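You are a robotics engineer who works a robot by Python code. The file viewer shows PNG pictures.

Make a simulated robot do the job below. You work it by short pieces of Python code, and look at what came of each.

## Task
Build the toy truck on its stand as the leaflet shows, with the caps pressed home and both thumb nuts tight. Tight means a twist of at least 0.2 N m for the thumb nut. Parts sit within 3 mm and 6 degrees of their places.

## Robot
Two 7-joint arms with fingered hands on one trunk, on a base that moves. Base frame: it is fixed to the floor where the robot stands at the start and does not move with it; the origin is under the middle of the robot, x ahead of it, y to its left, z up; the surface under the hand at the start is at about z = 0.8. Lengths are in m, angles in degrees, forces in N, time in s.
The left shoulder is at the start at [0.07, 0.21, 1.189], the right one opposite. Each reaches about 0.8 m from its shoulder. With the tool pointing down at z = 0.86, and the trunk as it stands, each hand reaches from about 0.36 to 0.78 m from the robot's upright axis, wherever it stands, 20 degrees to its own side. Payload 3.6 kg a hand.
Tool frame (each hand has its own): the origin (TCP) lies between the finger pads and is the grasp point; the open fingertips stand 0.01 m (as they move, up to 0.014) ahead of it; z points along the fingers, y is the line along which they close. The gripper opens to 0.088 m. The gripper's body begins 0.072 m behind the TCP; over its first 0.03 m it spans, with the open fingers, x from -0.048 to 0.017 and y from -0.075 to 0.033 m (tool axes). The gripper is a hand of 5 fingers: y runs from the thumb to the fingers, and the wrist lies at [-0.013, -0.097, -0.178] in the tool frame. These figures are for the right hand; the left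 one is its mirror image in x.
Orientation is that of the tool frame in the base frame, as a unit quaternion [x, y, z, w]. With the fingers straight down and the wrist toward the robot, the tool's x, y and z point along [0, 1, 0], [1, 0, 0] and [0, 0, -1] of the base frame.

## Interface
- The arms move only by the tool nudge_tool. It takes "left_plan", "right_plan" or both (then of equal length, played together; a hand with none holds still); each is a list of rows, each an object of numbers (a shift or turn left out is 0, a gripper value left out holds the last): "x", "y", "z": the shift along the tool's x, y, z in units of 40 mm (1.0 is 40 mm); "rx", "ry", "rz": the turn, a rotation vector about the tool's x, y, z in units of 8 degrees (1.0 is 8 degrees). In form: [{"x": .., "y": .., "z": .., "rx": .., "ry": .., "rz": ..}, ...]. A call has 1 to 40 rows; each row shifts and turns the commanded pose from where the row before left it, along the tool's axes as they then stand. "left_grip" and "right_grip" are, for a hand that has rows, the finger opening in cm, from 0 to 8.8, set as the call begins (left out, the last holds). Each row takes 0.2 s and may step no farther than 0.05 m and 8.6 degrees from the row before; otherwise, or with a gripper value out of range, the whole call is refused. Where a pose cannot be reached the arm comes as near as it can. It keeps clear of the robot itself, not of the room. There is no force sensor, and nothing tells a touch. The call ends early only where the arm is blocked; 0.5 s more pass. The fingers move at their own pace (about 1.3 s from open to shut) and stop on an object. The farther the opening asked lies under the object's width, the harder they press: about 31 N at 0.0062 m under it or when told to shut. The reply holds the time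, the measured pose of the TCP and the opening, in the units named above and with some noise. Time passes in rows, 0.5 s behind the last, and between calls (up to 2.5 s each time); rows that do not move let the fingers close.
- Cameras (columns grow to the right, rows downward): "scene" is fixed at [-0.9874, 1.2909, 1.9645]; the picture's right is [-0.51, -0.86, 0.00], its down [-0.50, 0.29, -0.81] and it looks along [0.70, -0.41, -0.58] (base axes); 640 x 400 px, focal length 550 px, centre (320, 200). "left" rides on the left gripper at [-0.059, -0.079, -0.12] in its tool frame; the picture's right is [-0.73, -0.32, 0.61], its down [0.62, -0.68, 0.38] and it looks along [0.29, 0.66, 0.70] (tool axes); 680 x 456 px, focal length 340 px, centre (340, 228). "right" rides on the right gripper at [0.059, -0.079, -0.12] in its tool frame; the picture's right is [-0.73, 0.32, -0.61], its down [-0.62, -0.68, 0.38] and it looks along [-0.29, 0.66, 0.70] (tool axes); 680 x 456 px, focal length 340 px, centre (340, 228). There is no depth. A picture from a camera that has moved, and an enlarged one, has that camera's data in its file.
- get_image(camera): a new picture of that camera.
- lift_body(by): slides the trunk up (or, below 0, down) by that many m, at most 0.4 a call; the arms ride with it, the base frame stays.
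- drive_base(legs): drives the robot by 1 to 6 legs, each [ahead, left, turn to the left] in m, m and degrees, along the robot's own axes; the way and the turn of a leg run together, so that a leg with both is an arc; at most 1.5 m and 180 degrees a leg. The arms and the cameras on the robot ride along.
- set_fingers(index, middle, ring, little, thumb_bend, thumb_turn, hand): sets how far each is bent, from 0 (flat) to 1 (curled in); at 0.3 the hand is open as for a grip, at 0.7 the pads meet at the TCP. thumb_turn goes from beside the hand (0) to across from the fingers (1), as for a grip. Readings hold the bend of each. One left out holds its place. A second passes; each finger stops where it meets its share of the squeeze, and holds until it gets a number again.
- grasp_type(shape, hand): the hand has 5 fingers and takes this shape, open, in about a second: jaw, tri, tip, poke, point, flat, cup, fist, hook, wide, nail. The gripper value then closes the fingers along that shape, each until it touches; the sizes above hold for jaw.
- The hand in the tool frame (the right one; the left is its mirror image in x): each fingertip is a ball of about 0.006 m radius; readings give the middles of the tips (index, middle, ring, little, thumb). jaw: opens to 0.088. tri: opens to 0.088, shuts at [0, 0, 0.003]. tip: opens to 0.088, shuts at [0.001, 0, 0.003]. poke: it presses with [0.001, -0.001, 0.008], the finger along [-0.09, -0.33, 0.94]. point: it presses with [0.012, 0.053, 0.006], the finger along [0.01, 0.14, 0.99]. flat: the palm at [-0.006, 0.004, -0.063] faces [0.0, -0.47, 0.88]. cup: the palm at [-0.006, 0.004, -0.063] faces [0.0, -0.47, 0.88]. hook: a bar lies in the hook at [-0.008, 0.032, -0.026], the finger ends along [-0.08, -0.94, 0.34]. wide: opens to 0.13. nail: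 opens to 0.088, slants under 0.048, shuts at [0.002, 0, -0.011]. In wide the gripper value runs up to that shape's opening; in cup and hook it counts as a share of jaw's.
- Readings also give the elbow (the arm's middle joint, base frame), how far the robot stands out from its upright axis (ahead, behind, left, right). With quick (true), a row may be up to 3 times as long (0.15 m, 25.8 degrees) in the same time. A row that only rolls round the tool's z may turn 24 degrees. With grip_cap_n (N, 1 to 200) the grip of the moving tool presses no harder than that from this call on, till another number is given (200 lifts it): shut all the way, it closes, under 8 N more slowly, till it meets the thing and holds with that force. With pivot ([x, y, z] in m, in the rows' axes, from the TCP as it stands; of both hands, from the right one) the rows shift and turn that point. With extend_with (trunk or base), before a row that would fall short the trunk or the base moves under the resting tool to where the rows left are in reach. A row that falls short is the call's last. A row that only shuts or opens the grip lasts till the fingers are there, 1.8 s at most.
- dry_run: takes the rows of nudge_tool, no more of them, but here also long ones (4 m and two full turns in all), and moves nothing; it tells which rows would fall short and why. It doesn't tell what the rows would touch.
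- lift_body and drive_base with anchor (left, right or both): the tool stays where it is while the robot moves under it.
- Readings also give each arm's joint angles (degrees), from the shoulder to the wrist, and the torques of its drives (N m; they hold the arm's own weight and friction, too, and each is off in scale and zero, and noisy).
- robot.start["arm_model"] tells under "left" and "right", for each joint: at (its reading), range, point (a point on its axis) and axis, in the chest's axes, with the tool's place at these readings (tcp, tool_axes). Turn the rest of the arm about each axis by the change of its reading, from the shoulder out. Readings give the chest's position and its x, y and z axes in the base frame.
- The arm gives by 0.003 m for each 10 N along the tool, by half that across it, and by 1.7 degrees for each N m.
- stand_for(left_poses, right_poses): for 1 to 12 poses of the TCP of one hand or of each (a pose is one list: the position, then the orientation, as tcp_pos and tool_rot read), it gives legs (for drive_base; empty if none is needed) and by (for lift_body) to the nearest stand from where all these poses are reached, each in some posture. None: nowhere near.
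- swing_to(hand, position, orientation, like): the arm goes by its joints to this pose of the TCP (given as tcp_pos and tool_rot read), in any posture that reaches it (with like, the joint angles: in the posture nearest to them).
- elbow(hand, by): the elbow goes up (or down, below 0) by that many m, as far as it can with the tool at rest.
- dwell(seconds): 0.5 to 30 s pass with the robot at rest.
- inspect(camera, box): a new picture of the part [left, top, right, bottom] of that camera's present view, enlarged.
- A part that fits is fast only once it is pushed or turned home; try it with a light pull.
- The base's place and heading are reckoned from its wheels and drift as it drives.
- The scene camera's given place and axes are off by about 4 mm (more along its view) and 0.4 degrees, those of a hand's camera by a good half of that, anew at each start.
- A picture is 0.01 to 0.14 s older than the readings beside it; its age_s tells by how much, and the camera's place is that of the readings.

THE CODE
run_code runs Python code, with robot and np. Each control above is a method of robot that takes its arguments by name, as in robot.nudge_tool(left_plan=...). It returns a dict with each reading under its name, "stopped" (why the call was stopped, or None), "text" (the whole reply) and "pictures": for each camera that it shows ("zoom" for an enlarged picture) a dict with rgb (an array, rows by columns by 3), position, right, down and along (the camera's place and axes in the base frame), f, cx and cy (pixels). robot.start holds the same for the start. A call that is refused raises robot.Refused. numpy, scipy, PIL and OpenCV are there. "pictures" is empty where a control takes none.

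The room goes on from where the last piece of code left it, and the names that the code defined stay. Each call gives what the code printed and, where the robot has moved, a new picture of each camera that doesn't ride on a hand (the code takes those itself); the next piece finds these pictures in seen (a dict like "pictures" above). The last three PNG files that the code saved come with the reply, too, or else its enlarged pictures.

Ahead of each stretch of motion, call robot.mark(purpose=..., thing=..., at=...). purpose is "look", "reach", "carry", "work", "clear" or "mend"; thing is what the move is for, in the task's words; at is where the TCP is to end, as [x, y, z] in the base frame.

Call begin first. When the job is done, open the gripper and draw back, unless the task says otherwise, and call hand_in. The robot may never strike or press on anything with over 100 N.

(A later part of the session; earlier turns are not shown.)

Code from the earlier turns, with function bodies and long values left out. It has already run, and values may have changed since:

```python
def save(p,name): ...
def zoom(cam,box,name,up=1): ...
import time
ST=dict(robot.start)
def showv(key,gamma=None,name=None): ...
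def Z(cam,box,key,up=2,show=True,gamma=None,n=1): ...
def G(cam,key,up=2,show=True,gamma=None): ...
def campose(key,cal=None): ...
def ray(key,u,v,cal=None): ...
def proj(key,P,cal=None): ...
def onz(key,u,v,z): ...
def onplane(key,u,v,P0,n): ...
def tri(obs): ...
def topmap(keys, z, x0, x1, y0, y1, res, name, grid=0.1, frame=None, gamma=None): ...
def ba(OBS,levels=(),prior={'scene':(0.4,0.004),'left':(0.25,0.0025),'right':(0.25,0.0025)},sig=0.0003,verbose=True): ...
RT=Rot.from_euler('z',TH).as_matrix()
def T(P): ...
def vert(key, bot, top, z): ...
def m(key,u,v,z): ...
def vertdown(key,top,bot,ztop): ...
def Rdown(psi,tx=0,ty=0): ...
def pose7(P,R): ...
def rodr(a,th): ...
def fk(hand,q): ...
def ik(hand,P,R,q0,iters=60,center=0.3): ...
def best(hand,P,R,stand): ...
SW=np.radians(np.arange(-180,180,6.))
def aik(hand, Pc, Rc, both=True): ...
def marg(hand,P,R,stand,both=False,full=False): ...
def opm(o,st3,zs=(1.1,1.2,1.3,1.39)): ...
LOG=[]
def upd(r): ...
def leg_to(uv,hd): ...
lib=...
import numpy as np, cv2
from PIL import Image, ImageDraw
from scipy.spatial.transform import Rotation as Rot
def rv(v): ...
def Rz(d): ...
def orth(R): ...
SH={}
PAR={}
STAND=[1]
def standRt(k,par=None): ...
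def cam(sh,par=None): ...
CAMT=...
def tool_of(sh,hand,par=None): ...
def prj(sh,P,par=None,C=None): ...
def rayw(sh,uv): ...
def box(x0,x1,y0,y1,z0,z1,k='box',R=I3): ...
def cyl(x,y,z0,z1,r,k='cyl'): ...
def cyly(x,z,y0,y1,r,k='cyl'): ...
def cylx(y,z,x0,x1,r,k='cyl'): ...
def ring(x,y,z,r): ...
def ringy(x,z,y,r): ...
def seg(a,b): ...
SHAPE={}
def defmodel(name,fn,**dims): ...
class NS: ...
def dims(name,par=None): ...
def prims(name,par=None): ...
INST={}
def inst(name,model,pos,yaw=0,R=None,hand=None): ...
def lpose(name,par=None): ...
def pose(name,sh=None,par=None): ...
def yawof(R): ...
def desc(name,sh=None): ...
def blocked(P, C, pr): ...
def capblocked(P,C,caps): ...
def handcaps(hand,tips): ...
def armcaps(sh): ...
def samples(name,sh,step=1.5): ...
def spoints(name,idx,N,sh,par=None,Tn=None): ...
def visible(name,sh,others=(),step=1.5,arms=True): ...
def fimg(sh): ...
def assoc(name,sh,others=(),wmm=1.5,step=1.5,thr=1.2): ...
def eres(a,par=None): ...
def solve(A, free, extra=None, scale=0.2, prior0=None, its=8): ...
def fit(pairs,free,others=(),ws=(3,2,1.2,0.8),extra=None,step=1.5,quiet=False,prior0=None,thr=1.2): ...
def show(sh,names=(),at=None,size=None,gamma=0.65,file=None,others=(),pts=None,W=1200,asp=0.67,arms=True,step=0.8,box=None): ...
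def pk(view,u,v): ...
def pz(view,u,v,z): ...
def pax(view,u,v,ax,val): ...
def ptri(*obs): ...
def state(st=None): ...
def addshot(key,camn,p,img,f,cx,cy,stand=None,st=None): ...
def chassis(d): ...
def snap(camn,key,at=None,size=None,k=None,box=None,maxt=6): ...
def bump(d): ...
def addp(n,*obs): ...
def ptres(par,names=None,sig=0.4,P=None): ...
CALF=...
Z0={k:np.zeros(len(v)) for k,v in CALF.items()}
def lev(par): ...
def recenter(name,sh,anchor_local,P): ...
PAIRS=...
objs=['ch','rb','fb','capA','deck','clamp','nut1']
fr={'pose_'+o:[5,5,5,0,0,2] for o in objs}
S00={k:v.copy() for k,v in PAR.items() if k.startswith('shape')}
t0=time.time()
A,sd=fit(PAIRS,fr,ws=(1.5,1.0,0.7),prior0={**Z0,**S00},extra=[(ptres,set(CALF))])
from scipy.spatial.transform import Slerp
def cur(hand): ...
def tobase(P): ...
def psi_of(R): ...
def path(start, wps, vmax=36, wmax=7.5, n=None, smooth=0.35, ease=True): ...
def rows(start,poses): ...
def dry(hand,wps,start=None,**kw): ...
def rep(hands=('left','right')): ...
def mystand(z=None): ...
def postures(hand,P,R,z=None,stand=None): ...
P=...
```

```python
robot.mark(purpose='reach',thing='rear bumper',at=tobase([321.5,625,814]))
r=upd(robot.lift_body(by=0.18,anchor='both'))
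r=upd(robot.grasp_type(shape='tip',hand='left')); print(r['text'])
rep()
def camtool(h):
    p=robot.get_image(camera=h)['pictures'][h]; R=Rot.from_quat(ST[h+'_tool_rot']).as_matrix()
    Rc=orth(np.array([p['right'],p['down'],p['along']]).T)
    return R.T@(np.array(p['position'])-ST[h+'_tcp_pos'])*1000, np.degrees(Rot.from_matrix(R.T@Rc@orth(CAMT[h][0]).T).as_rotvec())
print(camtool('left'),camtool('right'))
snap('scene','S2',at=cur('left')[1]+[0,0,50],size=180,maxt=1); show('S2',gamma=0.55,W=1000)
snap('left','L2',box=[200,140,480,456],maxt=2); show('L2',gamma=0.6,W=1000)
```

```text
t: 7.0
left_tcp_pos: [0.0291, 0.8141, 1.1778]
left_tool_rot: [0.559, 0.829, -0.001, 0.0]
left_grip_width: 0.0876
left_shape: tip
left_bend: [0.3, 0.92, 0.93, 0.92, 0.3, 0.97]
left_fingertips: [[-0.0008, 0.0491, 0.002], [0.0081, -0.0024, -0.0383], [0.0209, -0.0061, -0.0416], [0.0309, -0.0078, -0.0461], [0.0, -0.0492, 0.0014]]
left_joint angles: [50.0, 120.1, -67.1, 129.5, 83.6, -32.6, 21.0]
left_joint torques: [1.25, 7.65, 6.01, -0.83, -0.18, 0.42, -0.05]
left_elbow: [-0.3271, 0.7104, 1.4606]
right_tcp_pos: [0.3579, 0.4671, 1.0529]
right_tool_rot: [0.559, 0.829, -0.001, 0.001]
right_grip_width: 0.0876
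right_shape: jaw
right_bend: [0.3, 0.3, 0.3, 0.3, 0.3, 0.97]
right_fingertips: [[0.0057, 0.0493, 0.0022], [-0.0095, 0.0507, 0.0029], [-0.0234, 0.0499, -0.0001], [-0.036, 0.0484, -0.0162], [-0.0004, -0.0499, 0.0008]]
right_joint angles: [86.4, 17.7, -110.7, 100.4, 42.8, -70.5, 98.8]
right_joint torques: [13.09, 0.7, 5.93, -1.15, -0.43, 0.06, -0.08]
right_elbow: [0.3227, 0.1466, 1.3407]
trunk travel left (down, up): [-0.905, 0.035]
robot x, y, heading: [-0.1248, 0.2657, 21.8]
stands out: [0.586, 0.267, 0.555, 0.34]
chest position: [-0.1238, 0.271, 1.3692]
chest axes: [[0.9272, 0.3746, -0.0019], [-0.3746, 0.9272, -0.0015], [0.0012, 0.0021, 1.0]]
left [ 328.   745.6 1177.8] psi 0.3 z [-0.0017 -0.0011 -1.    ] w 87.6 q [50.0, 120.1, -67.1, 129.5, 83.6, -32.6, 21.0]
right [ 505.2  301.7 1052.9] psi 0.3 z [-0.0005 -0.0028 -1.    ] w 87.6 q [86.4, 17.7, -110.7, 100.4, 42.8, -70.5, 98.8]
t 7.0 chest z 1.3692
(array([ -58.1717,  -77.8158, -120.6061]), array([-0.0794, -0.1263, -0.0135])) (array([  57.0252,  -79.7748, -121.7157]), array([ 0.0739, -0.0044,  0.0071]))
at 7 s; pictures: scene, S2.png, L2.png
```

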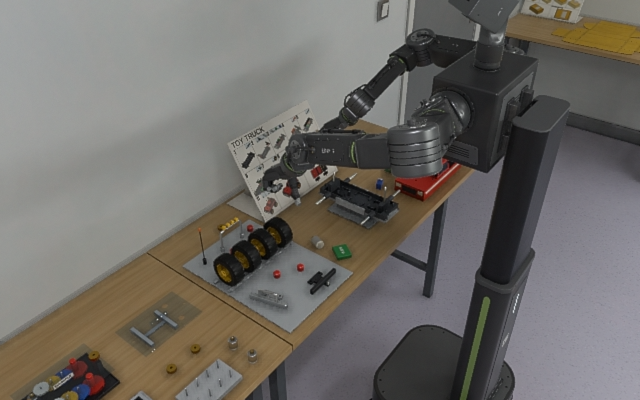

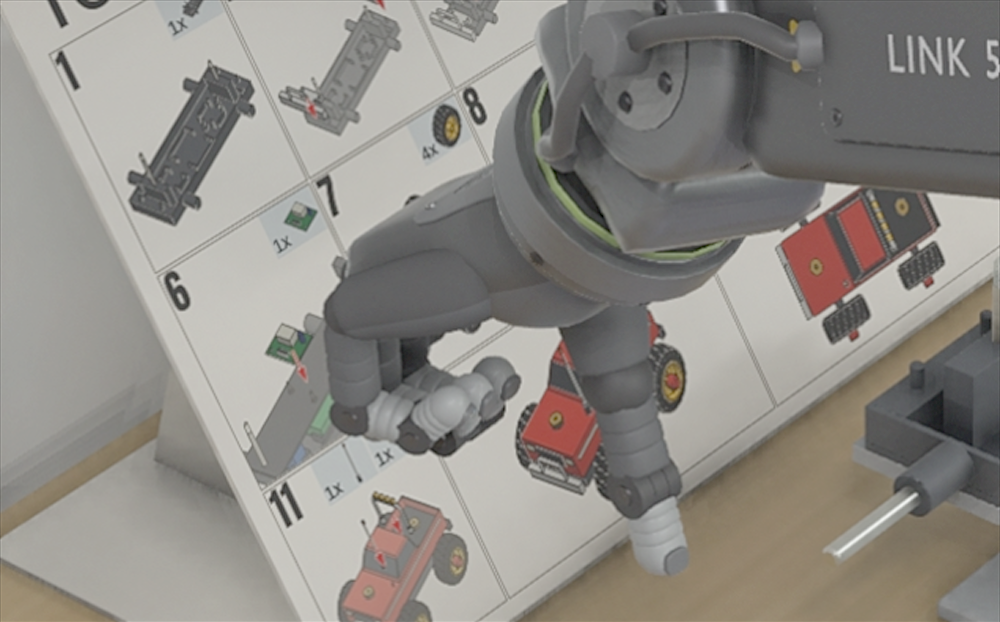

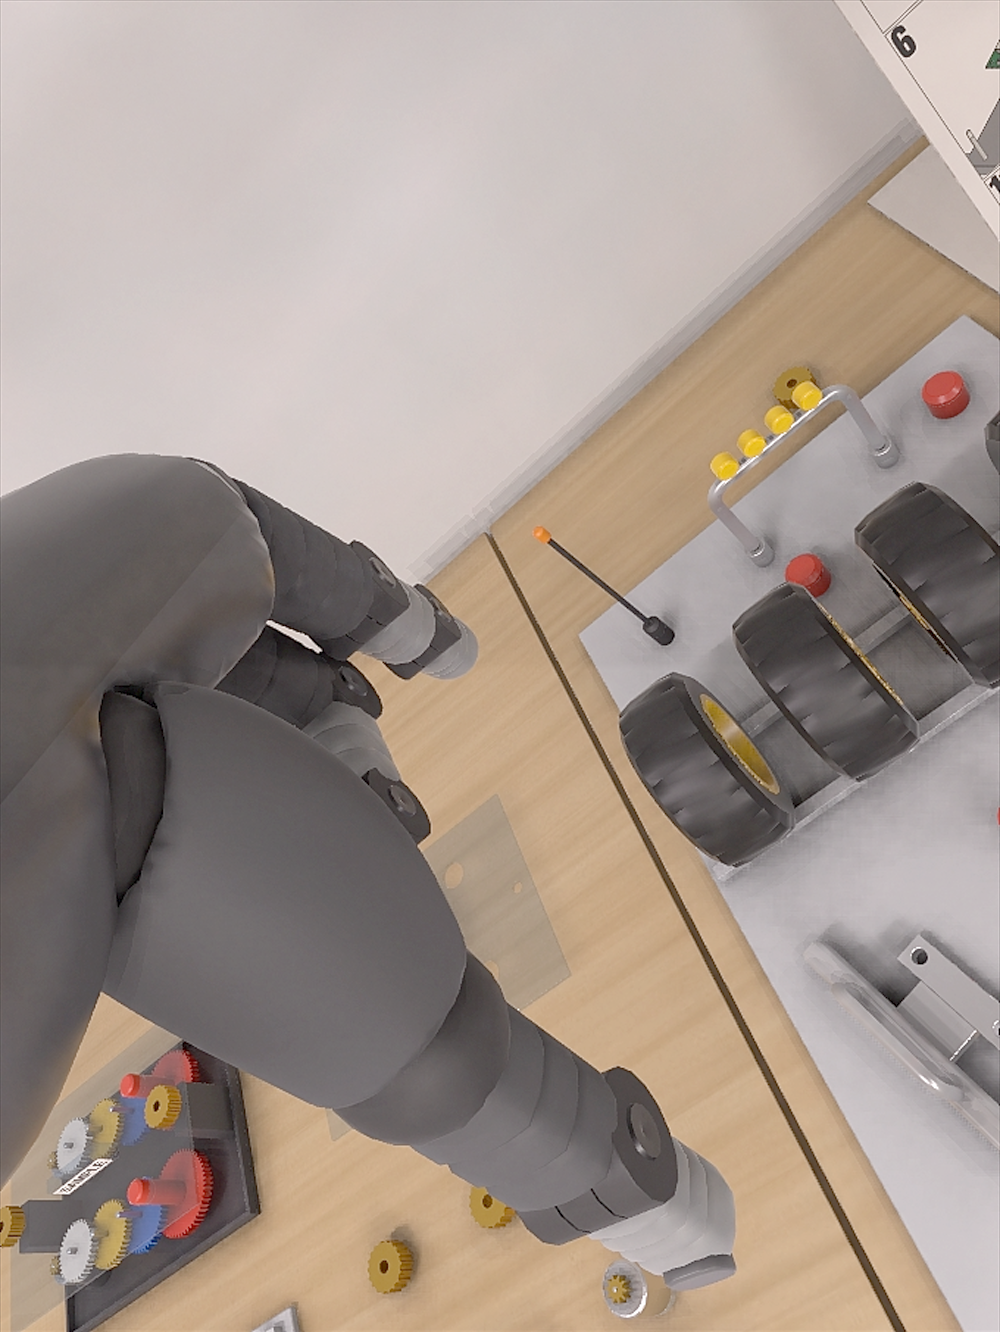

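```python
snap('right','R2',box=[70,270,350,456]); snap('left','L2',box=[420,260,680,420])
for s,objs in (('R1',['ch']),('R2',['ch']),('L1',['rb','fb','capA']),('L2',['rb','fb','capA'])):
    h=SH[s]['cam']; R,t=SH[s]['tool'][h]
    print(s,'given cam',SH[s]['t'].round(2),'tcp',t.round(2),'cam in tool',(R.T@(SH[s]['t']-t)).round(2),np.degrees(Rot.from_matrix(R.T@SH[s]['R']@orth(CAMT[h][0]).T).as_rotvec()).round(3))
    c0=cam(s)
    A,sd=fit([(o,s) for o in objs],{'shot_'+s:[.03,.03,.03,3,3,3]},ws=(2.5,1.5,0.8)); print('   shift world',(cam(s)[1]-c0[1]).round(2),PAR['shot_'+s].round(2),sd['shot_'+s].round(2)); PAR['shot_'+s][:]=0
for s in ('L0','R0'):
    h=SH[s]['cam']; R,t=SH[s]['tool'][h]; print(s,(R.T@(SH[s]['t']-t)).round(2),np.degrees(Rot.from_matrix(R.T@SH[s]['R']@orth(CAMT[h][0]).T).as_rotvec()).round(3))
```

```text
R1 given cam [ 425.24  357.83 1174.3 ] tcp [ 505.56  301.11 1052.7 ] cam in tool [  56.82  -80.07 -121.72] [0.037 0.125 0.037]
  ch/R1 n=1352/1468 med=0.08 in0.3=89%
   shift world [0.03 0.03 0.17] [-0.02  0.01  0.03  0.09 -0.1  -0.11] [0.03 0.03 0.02 0.16 0.15 0.14]
R2 given cam [ 425.22  358.59 1174.5 ] tcp [ 505.25  301.67 1052.9 ] cam in tool [  57.03  -79.77 -121.72] [ 0.074 -0.004  0.007]
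  ch/R2 n=1372/1471 med=0.09 in0.3=87%
   shift world [-0.09  0.34 -0.02] [-0.02  0.01  0.06 -0.28 -0.15 -0.14] [0.03 0.03 0.02 0.17 0.15 0.14]
L1 given cam [ 250.5   686.53 1298.3 ] tcp [ 328.12  746.37 1178.5 ] cam in tool [ -59.54  -78.15 -119.6 ] [-0.008  0.033 -0.097]
  rb/L1 n=390/467 med=0.07 in0.3=82%
  fb/L1 n=501/609 med=0.11 in0.3=77%
  capA/L1 n=113/119 med=0.07 in0.3=99%
   shift world [ 0.   -0.05  0.11] [ 0.01  0.    0.02 -0.03 -0.07 -0.09] [0.03 0.03 0.02 0.24 0.25 0.18]
L2 given cam [ 250.75  687.18 1298.6 ] tcp [ 328.05  745.65 1177.8 ] cam in tool [ -58.17  -77.82 -120.61] [-0.079 -0.126 -0.014]
  rb/L2 n=379/465 med=0.07 in0.3=82%
  fb/L2 n=505/609 med=0.13 in0.3=77%
  capA/L2 n=116/119 med=0.06 in0.3=98%
   shift world [-0.89  1.02 -1.06] [-0.02 -0.01 -0.02  0.18  1.65  0.45] [0.03 0.03 0.02 0.24 0.25 0.18]
L0 [ -59.17  -80.03 -120.33] [0.145 0.02  0.01 ]
R0 [  58.73  -78.37 -120.87] [-0.108  0.037 -0.007]
at 7 s; pictures: 141_zoom.png, 142_zoom.png, 143_zoom.png
```

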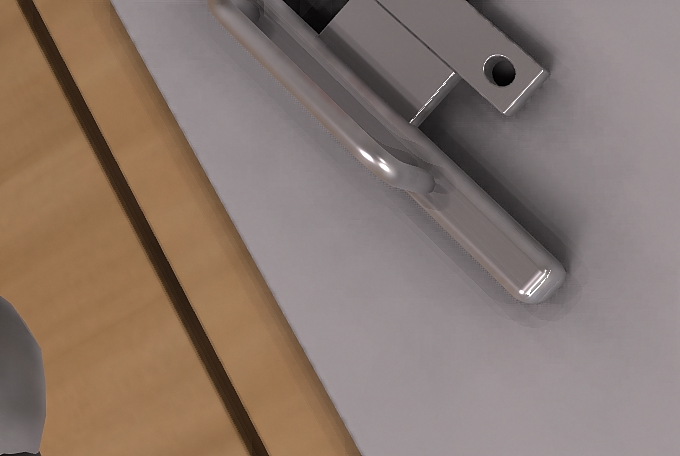

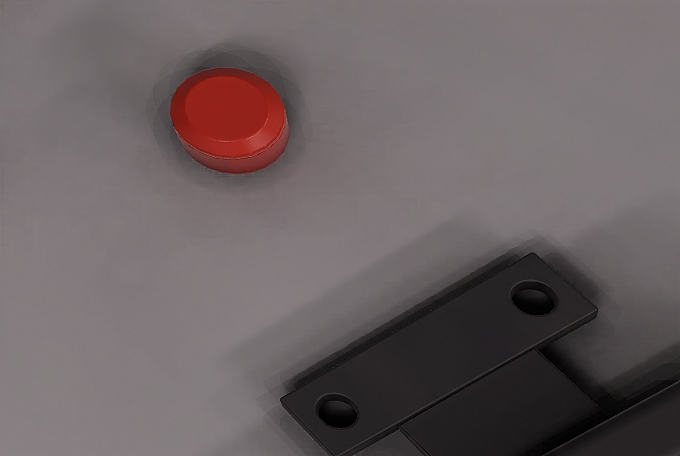

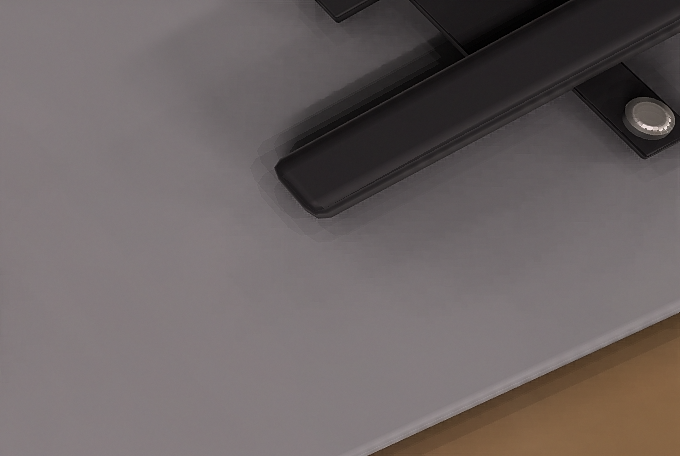

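```python
def noimg(): Image.new('RGB',(8,8)).save('none.png')
STOPS={}   # stop id -> dict(tool, stand)
def mkstop(sid,st,camp,stand):
    s=state(st); tool={}
    for h in('left','right'):
        R,t=s['tool'][h]
        if h in camp:
            Rc,tc=camp[h]; R=orth(Rc@orth(CAMT[h][0]).T); t=(t+tc-R@CAMT[h][1])/2
        tool[h]=(R,t); PAR['err_%s_%s'%(sid,h)]=np.zeros(6)
    STOPS[sid]=dict(s,tool=tool,raw=s['tool'],camp=camp,stand=stand)
def tool_at(sid,hand,par=None):
    par=par or PAR; s=STOPS[sid]; R,t=s['tool'][hand]; Rs,ts=standRt(s['stand'],par); e=par['err_%s_%s'%(sid,hand)]
    return rv(np.radians(e[:3]))@Rs@R, Rs@t+ts+e[3:]
def tool_of(sh,hand,par=None): return tool_at(SH[sh]['stop'],hand,par)
CAMT={h:(orth(CAMT[h][0]),CAMT[h][1]) for h in CAMT}
def cam(sh,par=None):
    par=par or PAR; s=SH[sh]; c=par['cal_'+s['cam']]
    if s['cam']=='scene': R,t=s['R'],s['t']
    else:
        Rt,tt=tool_at(s['stop'],s['cam'],par); R=Rt@CAMT[s['cam']][0]; t=tt+Rt@CAMT[s['cam']][1]
    return R@rv(np.radians(c[:3])), t+R@c[3:]
src=lib[lib.index('def solve('):lib.index('def fit(')].replace("'shot_'+a['sh']}","'err_%s_%s'%(s['stop'],s['cam']),'err_%s_%s'%(s['stop'],INST[a['name']]['hand'])}")
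exec(src)
mkstop(0,robot.start,{'left':(SH['L0']['R'],SH['L0']['t']),'right':(SH['R0']['R'],SH['R0']['t'])},0)
mkstop(1,LOG[0],{'left':(SH['L1']['R'],SH['L1']['t']),'right':(SH['R1']['R'],SH['R1']['t'])},1)
mkstop(2,ST,{'left':(SH['L2']['R'],SH['L2']['t']),'right':(SH['R2']['R'],SH['R2']['t'])},1)
for k,s in SH.items(): s['stop']=0 if k[1] in '0m' else int(k[1])
SID=[2]; BASEPIC={}
def newstop():
    SID[0]+=1; camp={}
    for h in('left','right'):
        p=robot.get_image(camera=h)['pictures'][h]; BASEPIC[h]=p
        camp[h]=(RT.T@orth(np.array([p['right'],p['down'],p['along']],float).T),T(p['position'])*1000)
    mkstop(SID[0],ST,camp,STAND[0])
_addshot=addshot
def addshot(key,camn,p,img,f,cx,cy,stand=None,st=None):
    _addshot(key,camn,p,img,f,cx,cy,stand,st); SH[key]['stop']=SID[0]
def cur(hand): return tool_at(SID[0],hand)
ESIG=[.02,.02,.02,.5,.5,.5]
def errs(shots): 
    return {'err_%s_%s'%(SH[s]['stop'],SH[s]['cam']):ESIG for s in shots if SH[s]['cam']!='scene'}
def zeros(fr): return {k:np.zeros(len(PAR[k])) for k in fr if k.startswith(('err','cal','stand'))}
PAIRS+=[('ch','R2'),('rb','L2'),('fb','L2'),('capA','L2')]
fr={'pose_'+o:[5,5,5,0,0,2] for o in objs}; fr['pose_capA']=fr['pose_nut1']=[5,5,5,0,0,0]
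fr.update(CALF); fr.update(errs([s for o,s in PAIRS]))
def samez(par): return np.array([par['pose_rb'][2]-par['pose_fb'][2],par['pose_rb'][2]-par['pose_capA'][2],par['pose_nut1'][2]-par['pose_clamp'][2]])/0.3
A,sd=fit(PAIRS,fr,ws=(1.8,1.0,0.7),prior0=zeros(fr),extra=[(samez,{'pose_rb','pose_fb','pose_capA','pose_nut1','pose_clamp'})],quiet=True)
for k in fr:
    if not k.startswith('pose'): print(k,PAR[k].round(2),sd[k].round(2))
for o in objs: print(desc(o))
for ty in (0,-10,10):
    print(ty); dry('left',[([321.5,625,880],Rdown(91.35,0,ty)),([321.5,625,814],Rdown(91.35,0,ty))])
noimg()
```

```text
cal_scene [-0.16 -0.04  0.23 -6.4  -1.32 -4.23] [0.01 0.01 0.01 0.43 0.29 0.42]
cal_left [ 0.04 -0.05 -0.34  1.99 -0.75 -0.6 ] [0.03 0.04 0.03 0.54 0.46 0.44]
cal_right [ 0.05  0.12 -0.1  -0.4   0.8  -2.83] [0.03 0.03 0.02 0.36 0.37 0.32]
stand0 [ 0.62  2.78 -0.22] [0.46 0.5  0.03]
err_0_left [-0.01  0.    0.01 -0.19 -0.13  0.28] [0.02 0.02 0.02 0.42 0.44 0.39]
err_1_right [-0.01 -0.    0.02 -0.13 -0.23  0.31] [0.02 0.02 0.02 0.33 0.33 0.31]
err_1_left [-0.   -0.01 -0.02  0.37 -0.69  0.13] [0.02 0.02 0.02 0.34 0.34 0.33]
err_0_right [ 0.01 -0.   -0.01  0.2   0.17 -0.38] [0.02 0.02 0.02 0.42 0.44 0.33]
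err_2_right [ 0.    0.   -0.01 -0.09  0.02  0.12] [0.02 0.02 0.02 0.33 0.33 0.31]
err_2_left [ 0.01  0.    0.01 -0.26  0.8  -0.44] [0.02 0.02 0.02 0.34 0.34 0.33]
rb: [321.01 625.08 807.45]  rx 0.00 ry 0.00 yaw -178.83
fb: [373.78 754.55 808.08]  rx 0.00 ry 0.00 yaw 105.74
capA: [382.32 620.01 807.54]  rx 0.00 ry 0.00 yaw 0.00
0
left hand would fall short: row 13 (row 13: joint 6, 7 at its end (1 is at the shoulder); short by 0.008 m and 2.0 degrees; another posture of the arm reaches the last pose; with extend_with the robot looks for a place from which the rows are in reach)
-10
left hand would fall short: row 12, 13 (row 12: joint 3, 6, 7 at its end (1 is at the shoulder); short by 0.025 m and 7.0 degrees; another posture of the arm reaches the last pose; with extend_with the robot looks for a place from which the rows are in reach)
10
every row is in reach
at 7 s; pictures: scene, none.png
```

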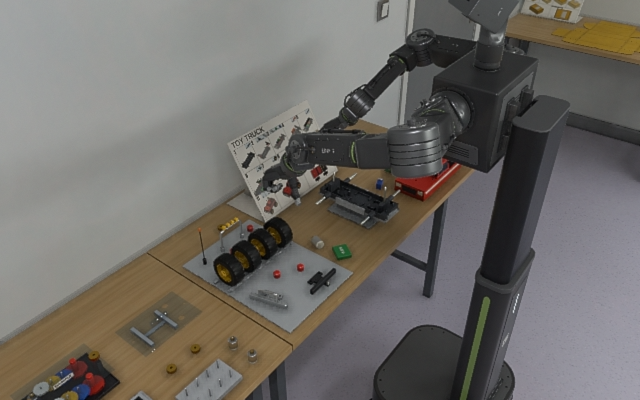

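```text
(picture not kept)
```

```python
def chp(x,y,z):
    R,t=pose('ch'); return R@np.array([x,y,z],float)+t
def vsee(hand,P,R,pts,other=None):
    Rc=R@CAMT[hand][0]; C=np.array(P,float)+R@CAMT[hand][1]; pts=np.array(pts,float); q=(pts-C)@Rc; uv=q[:,:2]/q[:,2:]*340+[340,228]
    caps=[(R@a+P,R@b+P,r) for a,b,r in handcaps(hand,ST[hand+'_fingertips'])]
    if other is not None:
        oh='left' if hand=='right' else 'right'; caps+=[(other[1]@a+other[0],other[1]@b+other[0],r) for a,b,r in handcaps(oh,ST[oh+'_fingertips'])]
    bl=capblocked(pts,C,caps)
    return [(int(u),int(v),int(d),'X' if b or not(0<u<680 and 0<v<456) else 'ok') for (u,v),d,b in zip(uv,np.linalg.norm(q,axis=1),bl)]
tg=[chp(127.4,22,25),chp(127.4,-22,25),chp(62,0,10),chp(-6,0,5),chp(-127.4,22,25),chp(-127.4,-22,25)]
for P,a in [([430,60,980],45),([430,80,960],45),([440,80,980],35),([440,80,1000],55),([420,80,950],40),([440,80,1020],45)]:
    print(P,a,vsee('right',np.array(P,float),Rdown(a),tg))
RBp=Rdown(91.2,0,12); RBq=Rdown(-90,0,12)
dry('left',[([321,625,880],RBp),([321,625,814],RBp),([321,620,890],RBp),([420,450,985],Rdown(0,0,12)),([544,265,965],RBq),([544.3,260.6,877],RBq)],vmax=80,wmax=12)
print(postures('left',[544.3,260.6,877],RBq)); print(postures('left',[321,625,814],RBp))
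```

```text
[430, 60, 980] 45 [(297, 92, 387, 'ok'), (308, 127, 361, 'ok'), (237, 106, 351, 'ok'), (156, 93, 332, 'ok'), (-84, -12, 326, 'X'), (-88, 50, 296, 'X')]
[430, 80, 960] 45 [(313, 95, 363, 'ok'), (325, 133, 339, 'ok'), (251, 110, 325, 'ok'), (166, 97, 304, 'ok'), (-97, -18, 298, 'X'), (-101, 52, 268, 'X')]
[440, 80, 980] 35 [(258, 85, 360, 'ok'), (276, 124, 338, 'ok'), (194, 112, 325, 'ok'), (98, 112, 307, 'ok'), (-247, 28, 302, 'X'), (-229, 117, 275, 'X')]
[440, 80, 1000] 55 [(315, 139, 389, 'ok'), (320, 173, 365, 'ok'), (255, 147, 357, 'ok'), (181, 130, 342, 'ok'), (-9, 29, 340, 'X'), (-26, 80, 311, 'X')]
[420, 80, 950] 40 [(309, 78, 359, 'ok'), (325, 116, 336, 'ok'), (249, 97, 319, 'ok'), (161, 88, 295, 'ok'), (-130, -25, 284, 'X'), (-122, 54, 253, 'X')]
[440, 80, 1020] 45 [(276, 129, 394, 'ok'), (285, 164, 372, 'ok'), (216, 146, 364, 'ok'), (136, 140, 348, 'ok'), (-94, 63, 343, 'X'), (-98, 126, 317, 'X')]
left hand would fall short: row 24, 25, 26, 27 (row 24: the arm would meet the other arm; short by 0.029 m and 12.0 degrees; another posture of the arm reaches the last pose; with extend_with the robot looks for a place from which the rows are in reach)
m26 q[56, 4, -91, 39, 107, -35, -80] el[309, 499, 1198]
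      m26 q[56, 4, -91, 39, -73, 35, 100] el[309, 499, 1198]
m3 q[1, -17, 25, 85, -56, -78, 73] el[86, 428, 1073]
      m9 q[66, 34, -135, 85, 62, -72, 162] el[286, 664, 1242]
      m3 q[1, -17, 25, 85, 124, 78, -107] el[86, 428, 1073]
      m9 q[66, 34, -135, 85, -118, 72, -18] el[286, 664, 1242]
at 7 s; pictures: scene
```

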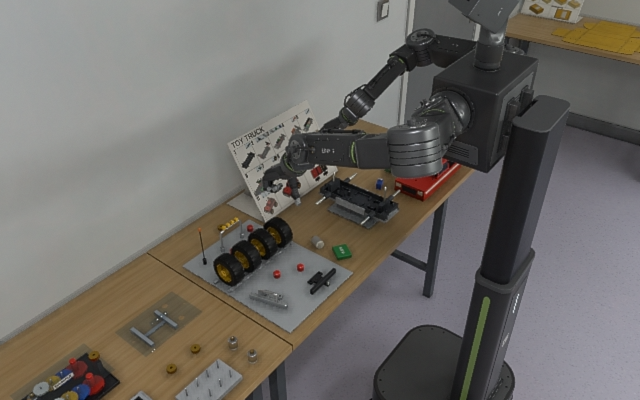

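```python
print(vsee('right',np.array([440,80,960.]),Rdown(75),tg))
def mark(purpose,thing,at): robot.mark(purpose=purpose,thing=thing,at=tobase(at))
CMD={}
def move(left=None,right=None,lg=None,rg=None,cap=None,hold=0,pre=0,quiet=False,extend=None,start=None,**kw):
    # waypoints are absolute world poses; the shift is reckoned from the best estimate of the present pose
    W={h:w for h,w in(('left',left),('right',right)) if w is not None}; S={h:(start or {}).get(h) or cur(h) for h in W}
    n=kw.pop('n',None) or max(len(path(S[h],w,**kw)) if w else 0 for h,w in W.items()); a={}
    for h,w in W.items():
        rr=rows(S[h],path(S[h],w,n=n,**kw)) if w else [{'x':0}]*n
        a[h+'_plan']=[{'x':0}]*pre+rr+[{'x':0}]*hold
        if not a[h+'_plan']: a[h+'_plan']=[{'x':0}]
    if lg is not None: a['left_grip']=lg/10
    if rg is not None: a['right_grip']=rg/10
    if cap is not None: a['grip_cap_n']=cap
    if extend: a['extend_with']=extend
    r=upd(robot.nudge_tool(**a)); newstop()
    for l in r['text'].split('\n'):
        if l.split(':')[0] not in r and l.strip(): print('>>',l)
    if not quiet:
        for h,w in W.items():
            R,t=cur(h); tgt=(w[-1][1],np.array(w[-1][0],float)) if w else S[h]
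            print(h,'rows',len(a[h+'_plan']),'at',t.round(1),'off',(t-tgt[1]).round(1),'deg',np.degrees(Rot.from_matrix(R@tgt[0].T).as_rotvec()).round(2),'w %.1f'%(ST[h+'_grip_width']*1000),'q',ST[h+'_joint angles'])
        print('t',ST['t'],'chest z',ST['chest position'][2])
    return r
def tips(h):
    R,t=cur(h); tp=np.array(ST[h+'_fingertips'])*1000; print(h,'tips tool',tp[[0,1,2,4]].round(1).tolist(),'bend',ST[h+'_bend']); return tp@R.T+t
mark('reach','rear bumper',[321,625,814])
r=move(left=[([321,640,930],Rdown(85,0,12)),([321,625,850],RBp,25)],right=[([440,80,960],Rdown(75))],lg=70)
print(tips('left').round(1)); print(r.keys())
snap('left','L3',at=[305,625,812],size=90,maxt=4); snap('right','R3',at=[chp(-135,0,30),chp(135,0,30)],size=110,maxt=6)
show('L3',['rb'],gamma=0.6); show('R3',['ch'],gamma=0.6)
```

```text
[(389, 171, 378, 'X'), (387, 202, 348, 'X'), (330, 161, 344, 'ok'), (267, 126, 331, 'ok'), (144, 0, 339, 'ok'), (115, 29, 306, 'ok')]
left rows 17 at [ 322.1  688.9 1046.2] off [  1.1  63.9 196.2] deg [ -4.36  -4.69 -45.49] w 74.0 q [47.8, 89.2, -81.5, 136.3, 29.8, -80.7, 104.8]
right rows 17 at [ 473.7  196.6 1011.3] off [ 33.7 116.6  51.3] deg [ -0.26  -0.12 -39.96] w 87.6 q [90.1, 40.0, -125.1, 109.8, 34.6, -34.6, 69.4]
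t 10.0 chest z 1.3715
left tips tool [[0.2, 40.6, 3.6], [6.9, -2.6, -40.2], [21.0, -6.5, -44.9], [0.0, -42.7, 2.3]] bend [0.37, 0.93, 0.95, 0.96, 0.36, 0.99]
[[ 350.   718.2 1041. ]
 [ 319.6  689.9 1086.9]
 [ 307.4  696.8 1093.3]
 [ 301.2  701.9 1101.6]
 [ 292.   658.5 1045.6]]
dict_keys(['stopped', 'text', 't', 'left_tcp_pos', 'left_tool_rot', 'left_grip_width', 'left_shape', 'left_bend', 'left_fingertips', 'left_joint angles', 'left_joint torques', 'left_elbow', 'left hand out of reach, approached as far as the arm can', 'right_tcp_pos', 'right_tool_rot', 'right_grip_width', 'right_shape', 'right_bend', 'right_fingertips', 'right_joint angles', 'right_joint torques', 'right_elbow', "left joints allow a turn about the tool's z of", "right joints allow a turn about the tool's z of", 'trunk travel left (down, up)', 'robot x, y, heading', 'stands out', 'chest position', 'chest axes', 'pictures'])
at 10 s; pictures: scene, L3.png, R3.png
```

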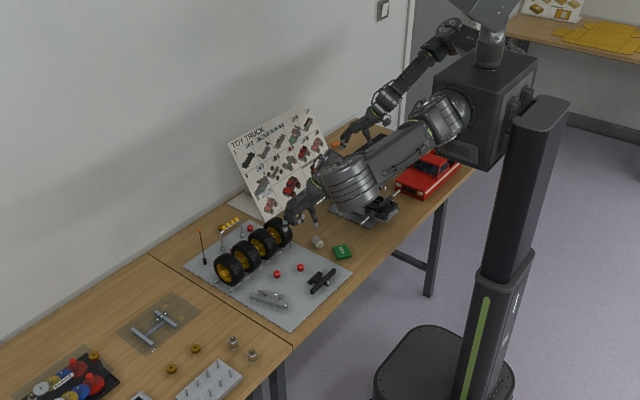

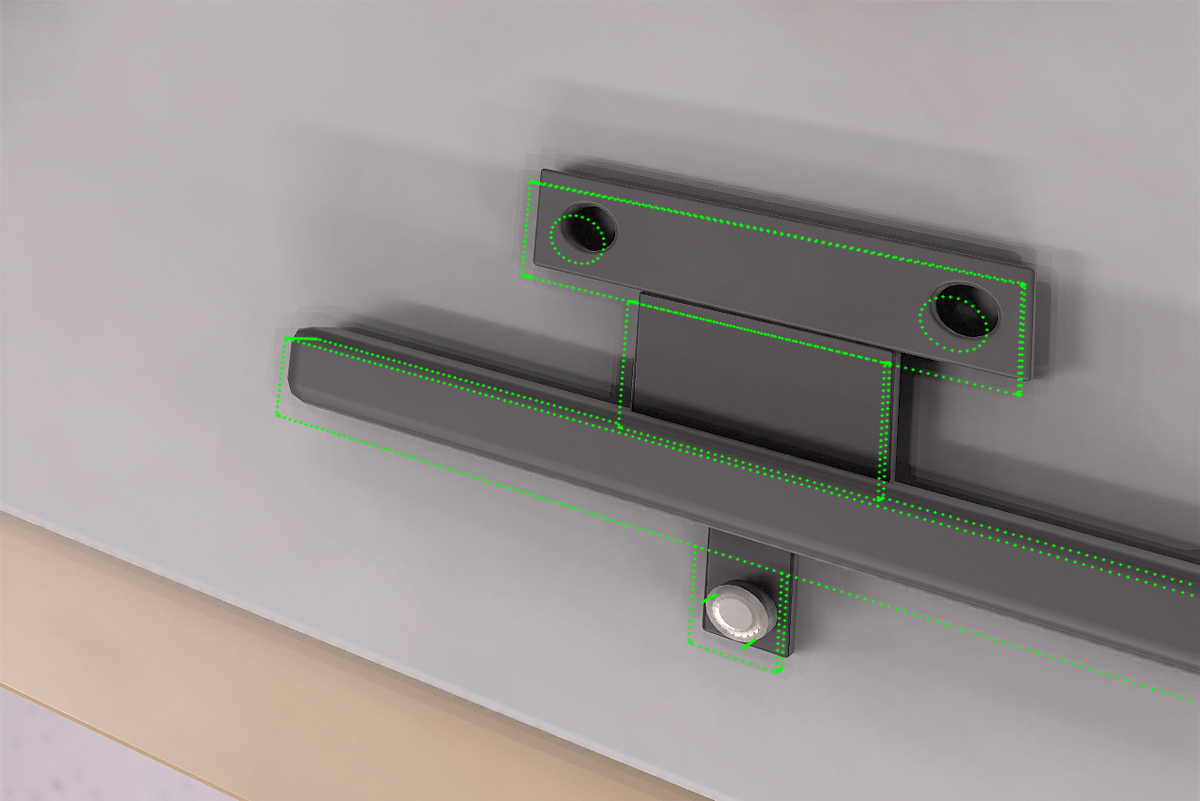

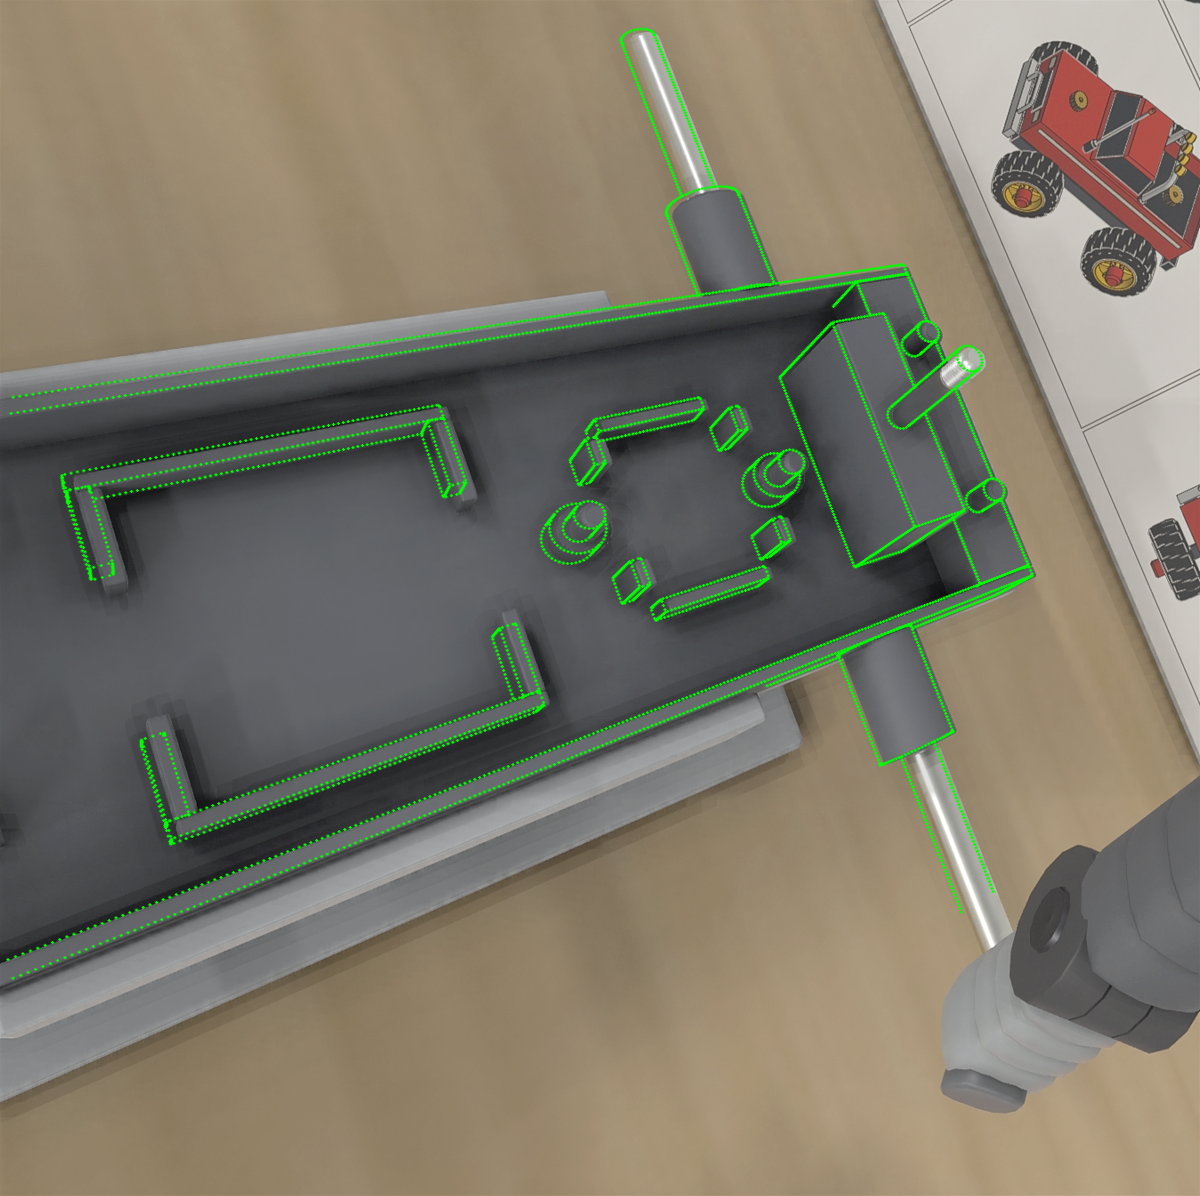

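```python
print([l for l in r['text'].split('\n') if 'reach' in l or 'allow' in l])
PAR['shape_chassis'][SHAPE['chassis'].index('bg')]=12
def move(left=None,right=None,lg=None,rg=None,cap=None,hold=0,pre=0,quiet=False,extend=None,start=None,test=False,check=True,**kw):
    W={h:w for h,w in(('left',left),('right',right)) if w is not None}; S={h:(start or {}).get(h) or cur(h) for h in W}
    n=kw.pop('n',None) or max(len(path(S[h],w,**kw)) if w else 0 for h,w in W.items()); a={}
    for h,w in W.items():
        rr=rows(S[h],path(S[h],w,n=n,**kw)) if w else [{'x':0}]*n
        a[h+'_plan']=([{'x':0}]*pre+rr+[{'x':0}]*hold) or [{'x':0}]
    if test or (check and n>0 and not extend):
        txt=robot.dry_run(**a)['text']; txt='\n'.join(l for l in txt.split('\n') if 'fingertips at' not in l)
        ok=txt.startswith('every row is in reach')
        if test: print('n=%d'%n,txt); return ok
        if not ok: raise RuntimeError('not moved: '+txt)
    if lg is not None: a['left_grip']=lg/10
    if rg is not None: a['right_grip']=rg/10
    if cap is not None: a['grip_cap_n']=cap
    if extend: a['extend_with']=extend
    r=upd(robot.nudge_tool(**a)); newstop()
    known=('t','trunk travel','robot x','stands out','chest ','left_','right_','left joints allow','right joints allow')
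    for l in r['text'].split('\n'):
        if l.strip() and not (l.startswith(known[1:]) or l.startswith('t:')): print('>>',l)
    if not quiet:
        for h,w in W.items():
            R,t=cur(h); tgt=(w[-1][1],np.array(w[-1][0],float)) if w else S[h]
            print(h,'rows',len(a[h+'_plan']),'at',t.round(1),'off',(t-tgt[1]).round(1),'deg',np.degrees(Rot.from_matrix(R@tgt[0].T).as_rotvec()).round(2),'w %.1f'%(ST[h+'_grip_width']*1000),'q',ST[h+'_joint angles'])
        print('stop',SID[0],'t',ST['t'],'chest z',ST['chest position'][2])
    return r
for P,a in [([440,80,960],60),([440,90,950],60),([440,80,940],65)]: print(P,a,vsee('right',np.array(P,float),Rdown(a),tg))
RW=[([440,80,950],Rdown(60))]
for wp in ([([321,625,850],RBp)],[([321,655,930],Rdown(55,0,12)),([321,625,850],RBp)],[([321,660,900],Rdown(60,0,12)),([321,625,850],RBp)]):
    move(left=wp,right=RW,test=True)
    move(left=wp+[([321,625,814],RBp)],test=True)
```

```text
['left hand out of reach, approached as far as the arm can: row 8 (row 8: joint 6 at its end (1 is at the shoulder); short by 0.019 m and 6.0 degrees)', "left joints allow a turn about the tool's z of: [60.0, 0.0]", "right joints allow a turn about the tool's z of: [150.0, -20.0]"]
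[440, 80, 960] 60 [(351, 130, 369, 'ok'), (356, 164, 342, 'ok'), (290, 132, 334, 'ok'), (215, 106, 317, 'ok'), (30, -22, 319, 'X'), (6, 24, 287, 'ok')]
[440, 90, 950] 60 [(358, 132, 357, 'ok'), (363, 168, 331, 'ok'), (295, 134, 321, 'ok'), (218, 107, 303, 'ok'), (24, -27, 305, 'X'), (-1, 21, 274, 'X')]
[440, 80, 940] 65 [(377, 132, 362, 'ok'), (381, 166, 333, 'ok'), (316, 129, 325, 'ok'), (243, 97, 308, 'ok'), (74, -44, 314, 'X'), (46, -4, 280, 'X')]
n=8 every row is in reach
n=9 every row is in reach
n=10 every row is in reach
n=11 every row is in reach
n=10 every row is in reach
n=11 every row is in reach
at 10 s; pictures: scene
```

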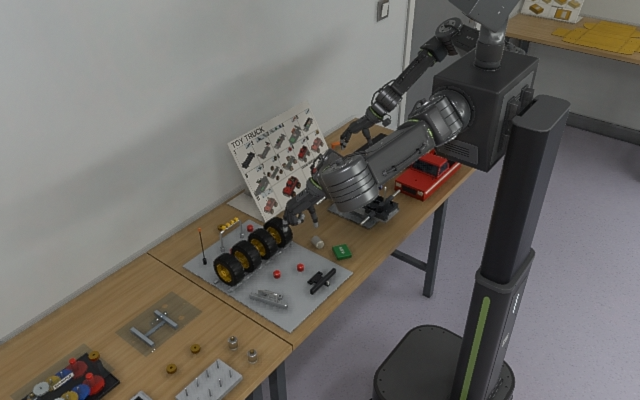

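```python
mark('reach','rear bumper',[321,625,814])
r=move(left=[([322,650,930],Rdown(60,0,12)),([322,624,862],RBp)],right=[([440,80,960],Rdown(60))],lg=70)
print(tips('left').round(1))
snap('left','L4',at=[305,625,812],size=90,maxt=4); snap('right','R4',at=[chp(-135,0,30),chp(135,0,30)],size=110,maxt=6)
for n,s in (('rb','L3'),('ch','R3'),('rb','L4'),('ch','R4')):
    k='err_%s_%s'%(SH[s]['stop'],SH[s]['cam'])
    fit([(n,s)],{k:[.02,.02,.02,3,3,3]},ws=(4,2.5,1.5,0.8)); print(k,PAR[k].round(2))
show('L4',['rb'],gamma=0.6,W=1000); show('R4',['ch'],gamma=0.6,W=1000)
```

```text
left rows 10 at [324.  623.9 864.1] off [ 2.  -0.1  2.1] deg [-0.03  0.43  0.08] w 74.0 q [70.7, 41.5, -131.3, 96.1, 60.5, -79.6, 160.9]
right rows 10 at [440.3  80.7 959.4] off [ 0.3  0.7 -0.6] deg [ 0.26  0.06 -0.02] w 87.6 q [40.2, 60.3, -69.4, 100.6, 81.2, -37.4, -31.0]
stop 4 t 15.4 chest z 1.3705
left tips tool [[0.2, 40.6, 3.6], [6.9, -2.6, -40.2], [21.0, -6.5, -44.9], [0.0, -42.7, 2.3]] bend [0.37, 0.93, 0.95, 0.96, 0.36, 0.99]
[[322.1 664.5 860.6]
 [326.  621.4 904.8]
 [313.3 617.2 912.5]
 [306.2 615.9 921.6]
 [324.4 581.2 861.9]]
  rb/L3 n=501/549 med=0.10 in0.3=90%
err_3_left [-0.   -0.    0.   -2.15  0.5   7.64]
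  ch/R3 n=2057/2143 med=0.10 in0.3=91%
err_3_right [ 0.    0.    0.04 -1.25  0.38  0.52]
  rb/L4 n=93/383 med=0.23 in0.3=60%
err_4_left [ 0.    0.    0.    0.43 -0.89 -0.39]
  ch/R4 n=2741/2853 med=0.12 in0.3=89%
err_4_right [ 0.05 -0.    0.03 -2.3   0.7  -0.71]
at 15 s; pictures: scene, L4.png, R4.png
```

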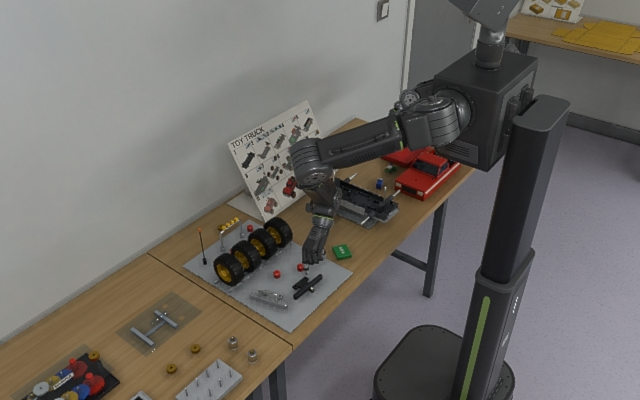

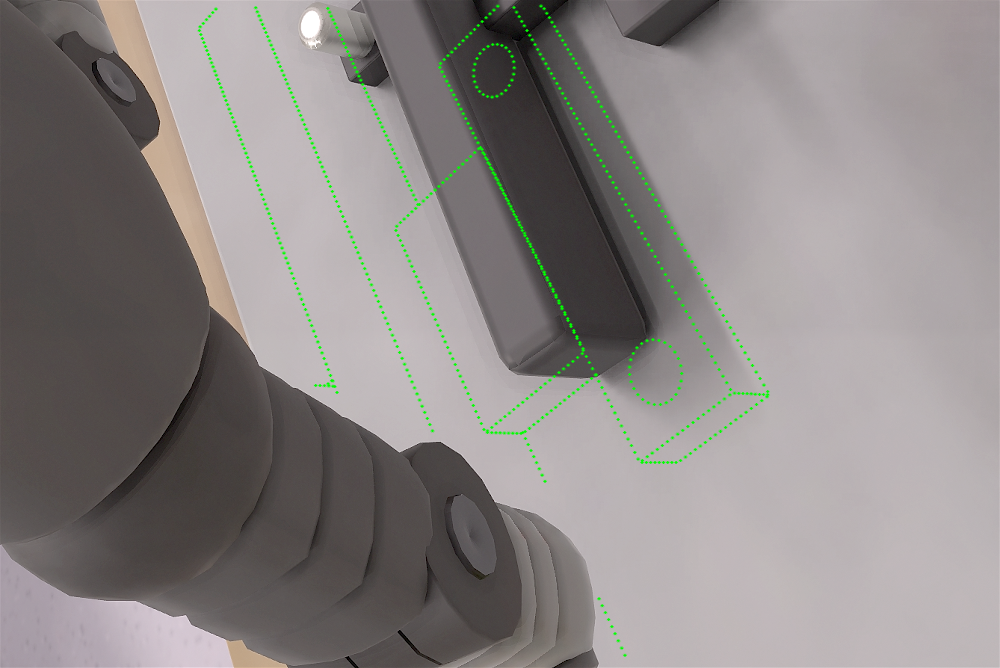

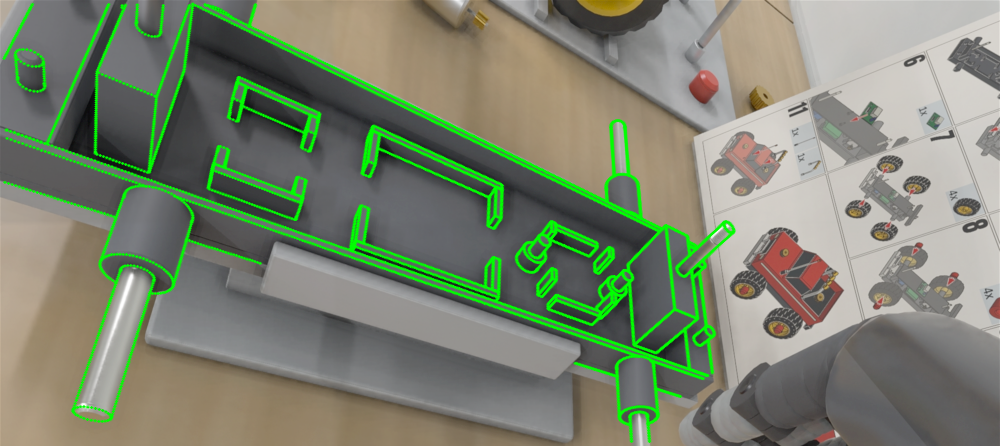

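```python
print(r['text'])
snap('scene','S4',at=[330,660,830],size=200,maxt=2); show('S4',['rb','fb','capA'],gamma=0.6)
show('L4_',['rb','fb','capA'],gamma=0.6)
```

```text
t: 15.4
left_tcp_pos: [0.0704, 0.6993, 0.8639]
left_tool_rot: [-0.198, 0.974, -0.022, -0.106]
left_grip_width: 0.074
left_shape: tip
left_bend: [0.37, 0.93, 0.95, 0.96, 0.36, 0.99]
left_fingertips: [[0.0002, 0.0406, 0.0036], [0.0069, -0.0026, -0.0402], [0.021, -0.0065, -0.0449], [0.0299, -0.0076, -0.0523], [0.0, -0.0427, 0.0023]]
left_joint angles: [70.7, 41.5, -131.3, 96.1, 60.5, -79.6, 160.9]
left_joint torques: [9.92, 2.53, 3.57, 0.9, -0.16, -0.48, -0.06]
left_elbow: [-0.0011, 0.7459, 1.2715]
right_tcp_pos: [0.3796, 0.2381, 0.96]
right_tool_rot: [0.072, 0.997, 0.002, -0.001]
right_grip_width: 0.0876
right_shape: jaw
right_bend: [0.3, 0.3, 0.3, 0.3, 0.3, 0.97]
right_fingertips: [[0.0057, 0.0493, 0.0022], [-0.0095, 0.0507, 0.0029], [-0.0234, 0.0499, -0.0001], [-0.036, 0.0484, -0.0162], [-0.0004, -0.0499, 0.0008]]
right_joint angles: [40.2, 60.3, -69.4, 100.6, 81.2, -37.4, -31.0]
right_joint torques: [7.91, 6.03, 5.41, 0.92, 0.15, 0.52, -0.03]
right_elbow: [0.2245, -0.0911, 1.2413]
left joints allow a turn about the tool's z of: [360.0, -30.0]
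right joints allow a turn about the tool's z of: [80.0, -160.0]
trunk travel left (down, up): [-0.907, 0.033]
robot x, y, heading: [-0.1248, 0.2657, 21.8]
stands out: [0.519, 0.267, 0.476, 0.535]
chest position: [-0.1207, 0.2671, 1.3705]
chest axes: [[0.9272, 0.3746, -0.0024], [-0.3746, 0.9272, 0.0001], [0.0023, 0.0008, 1.0]]
at 15 s; pictures: S4.png, L4_.png
```

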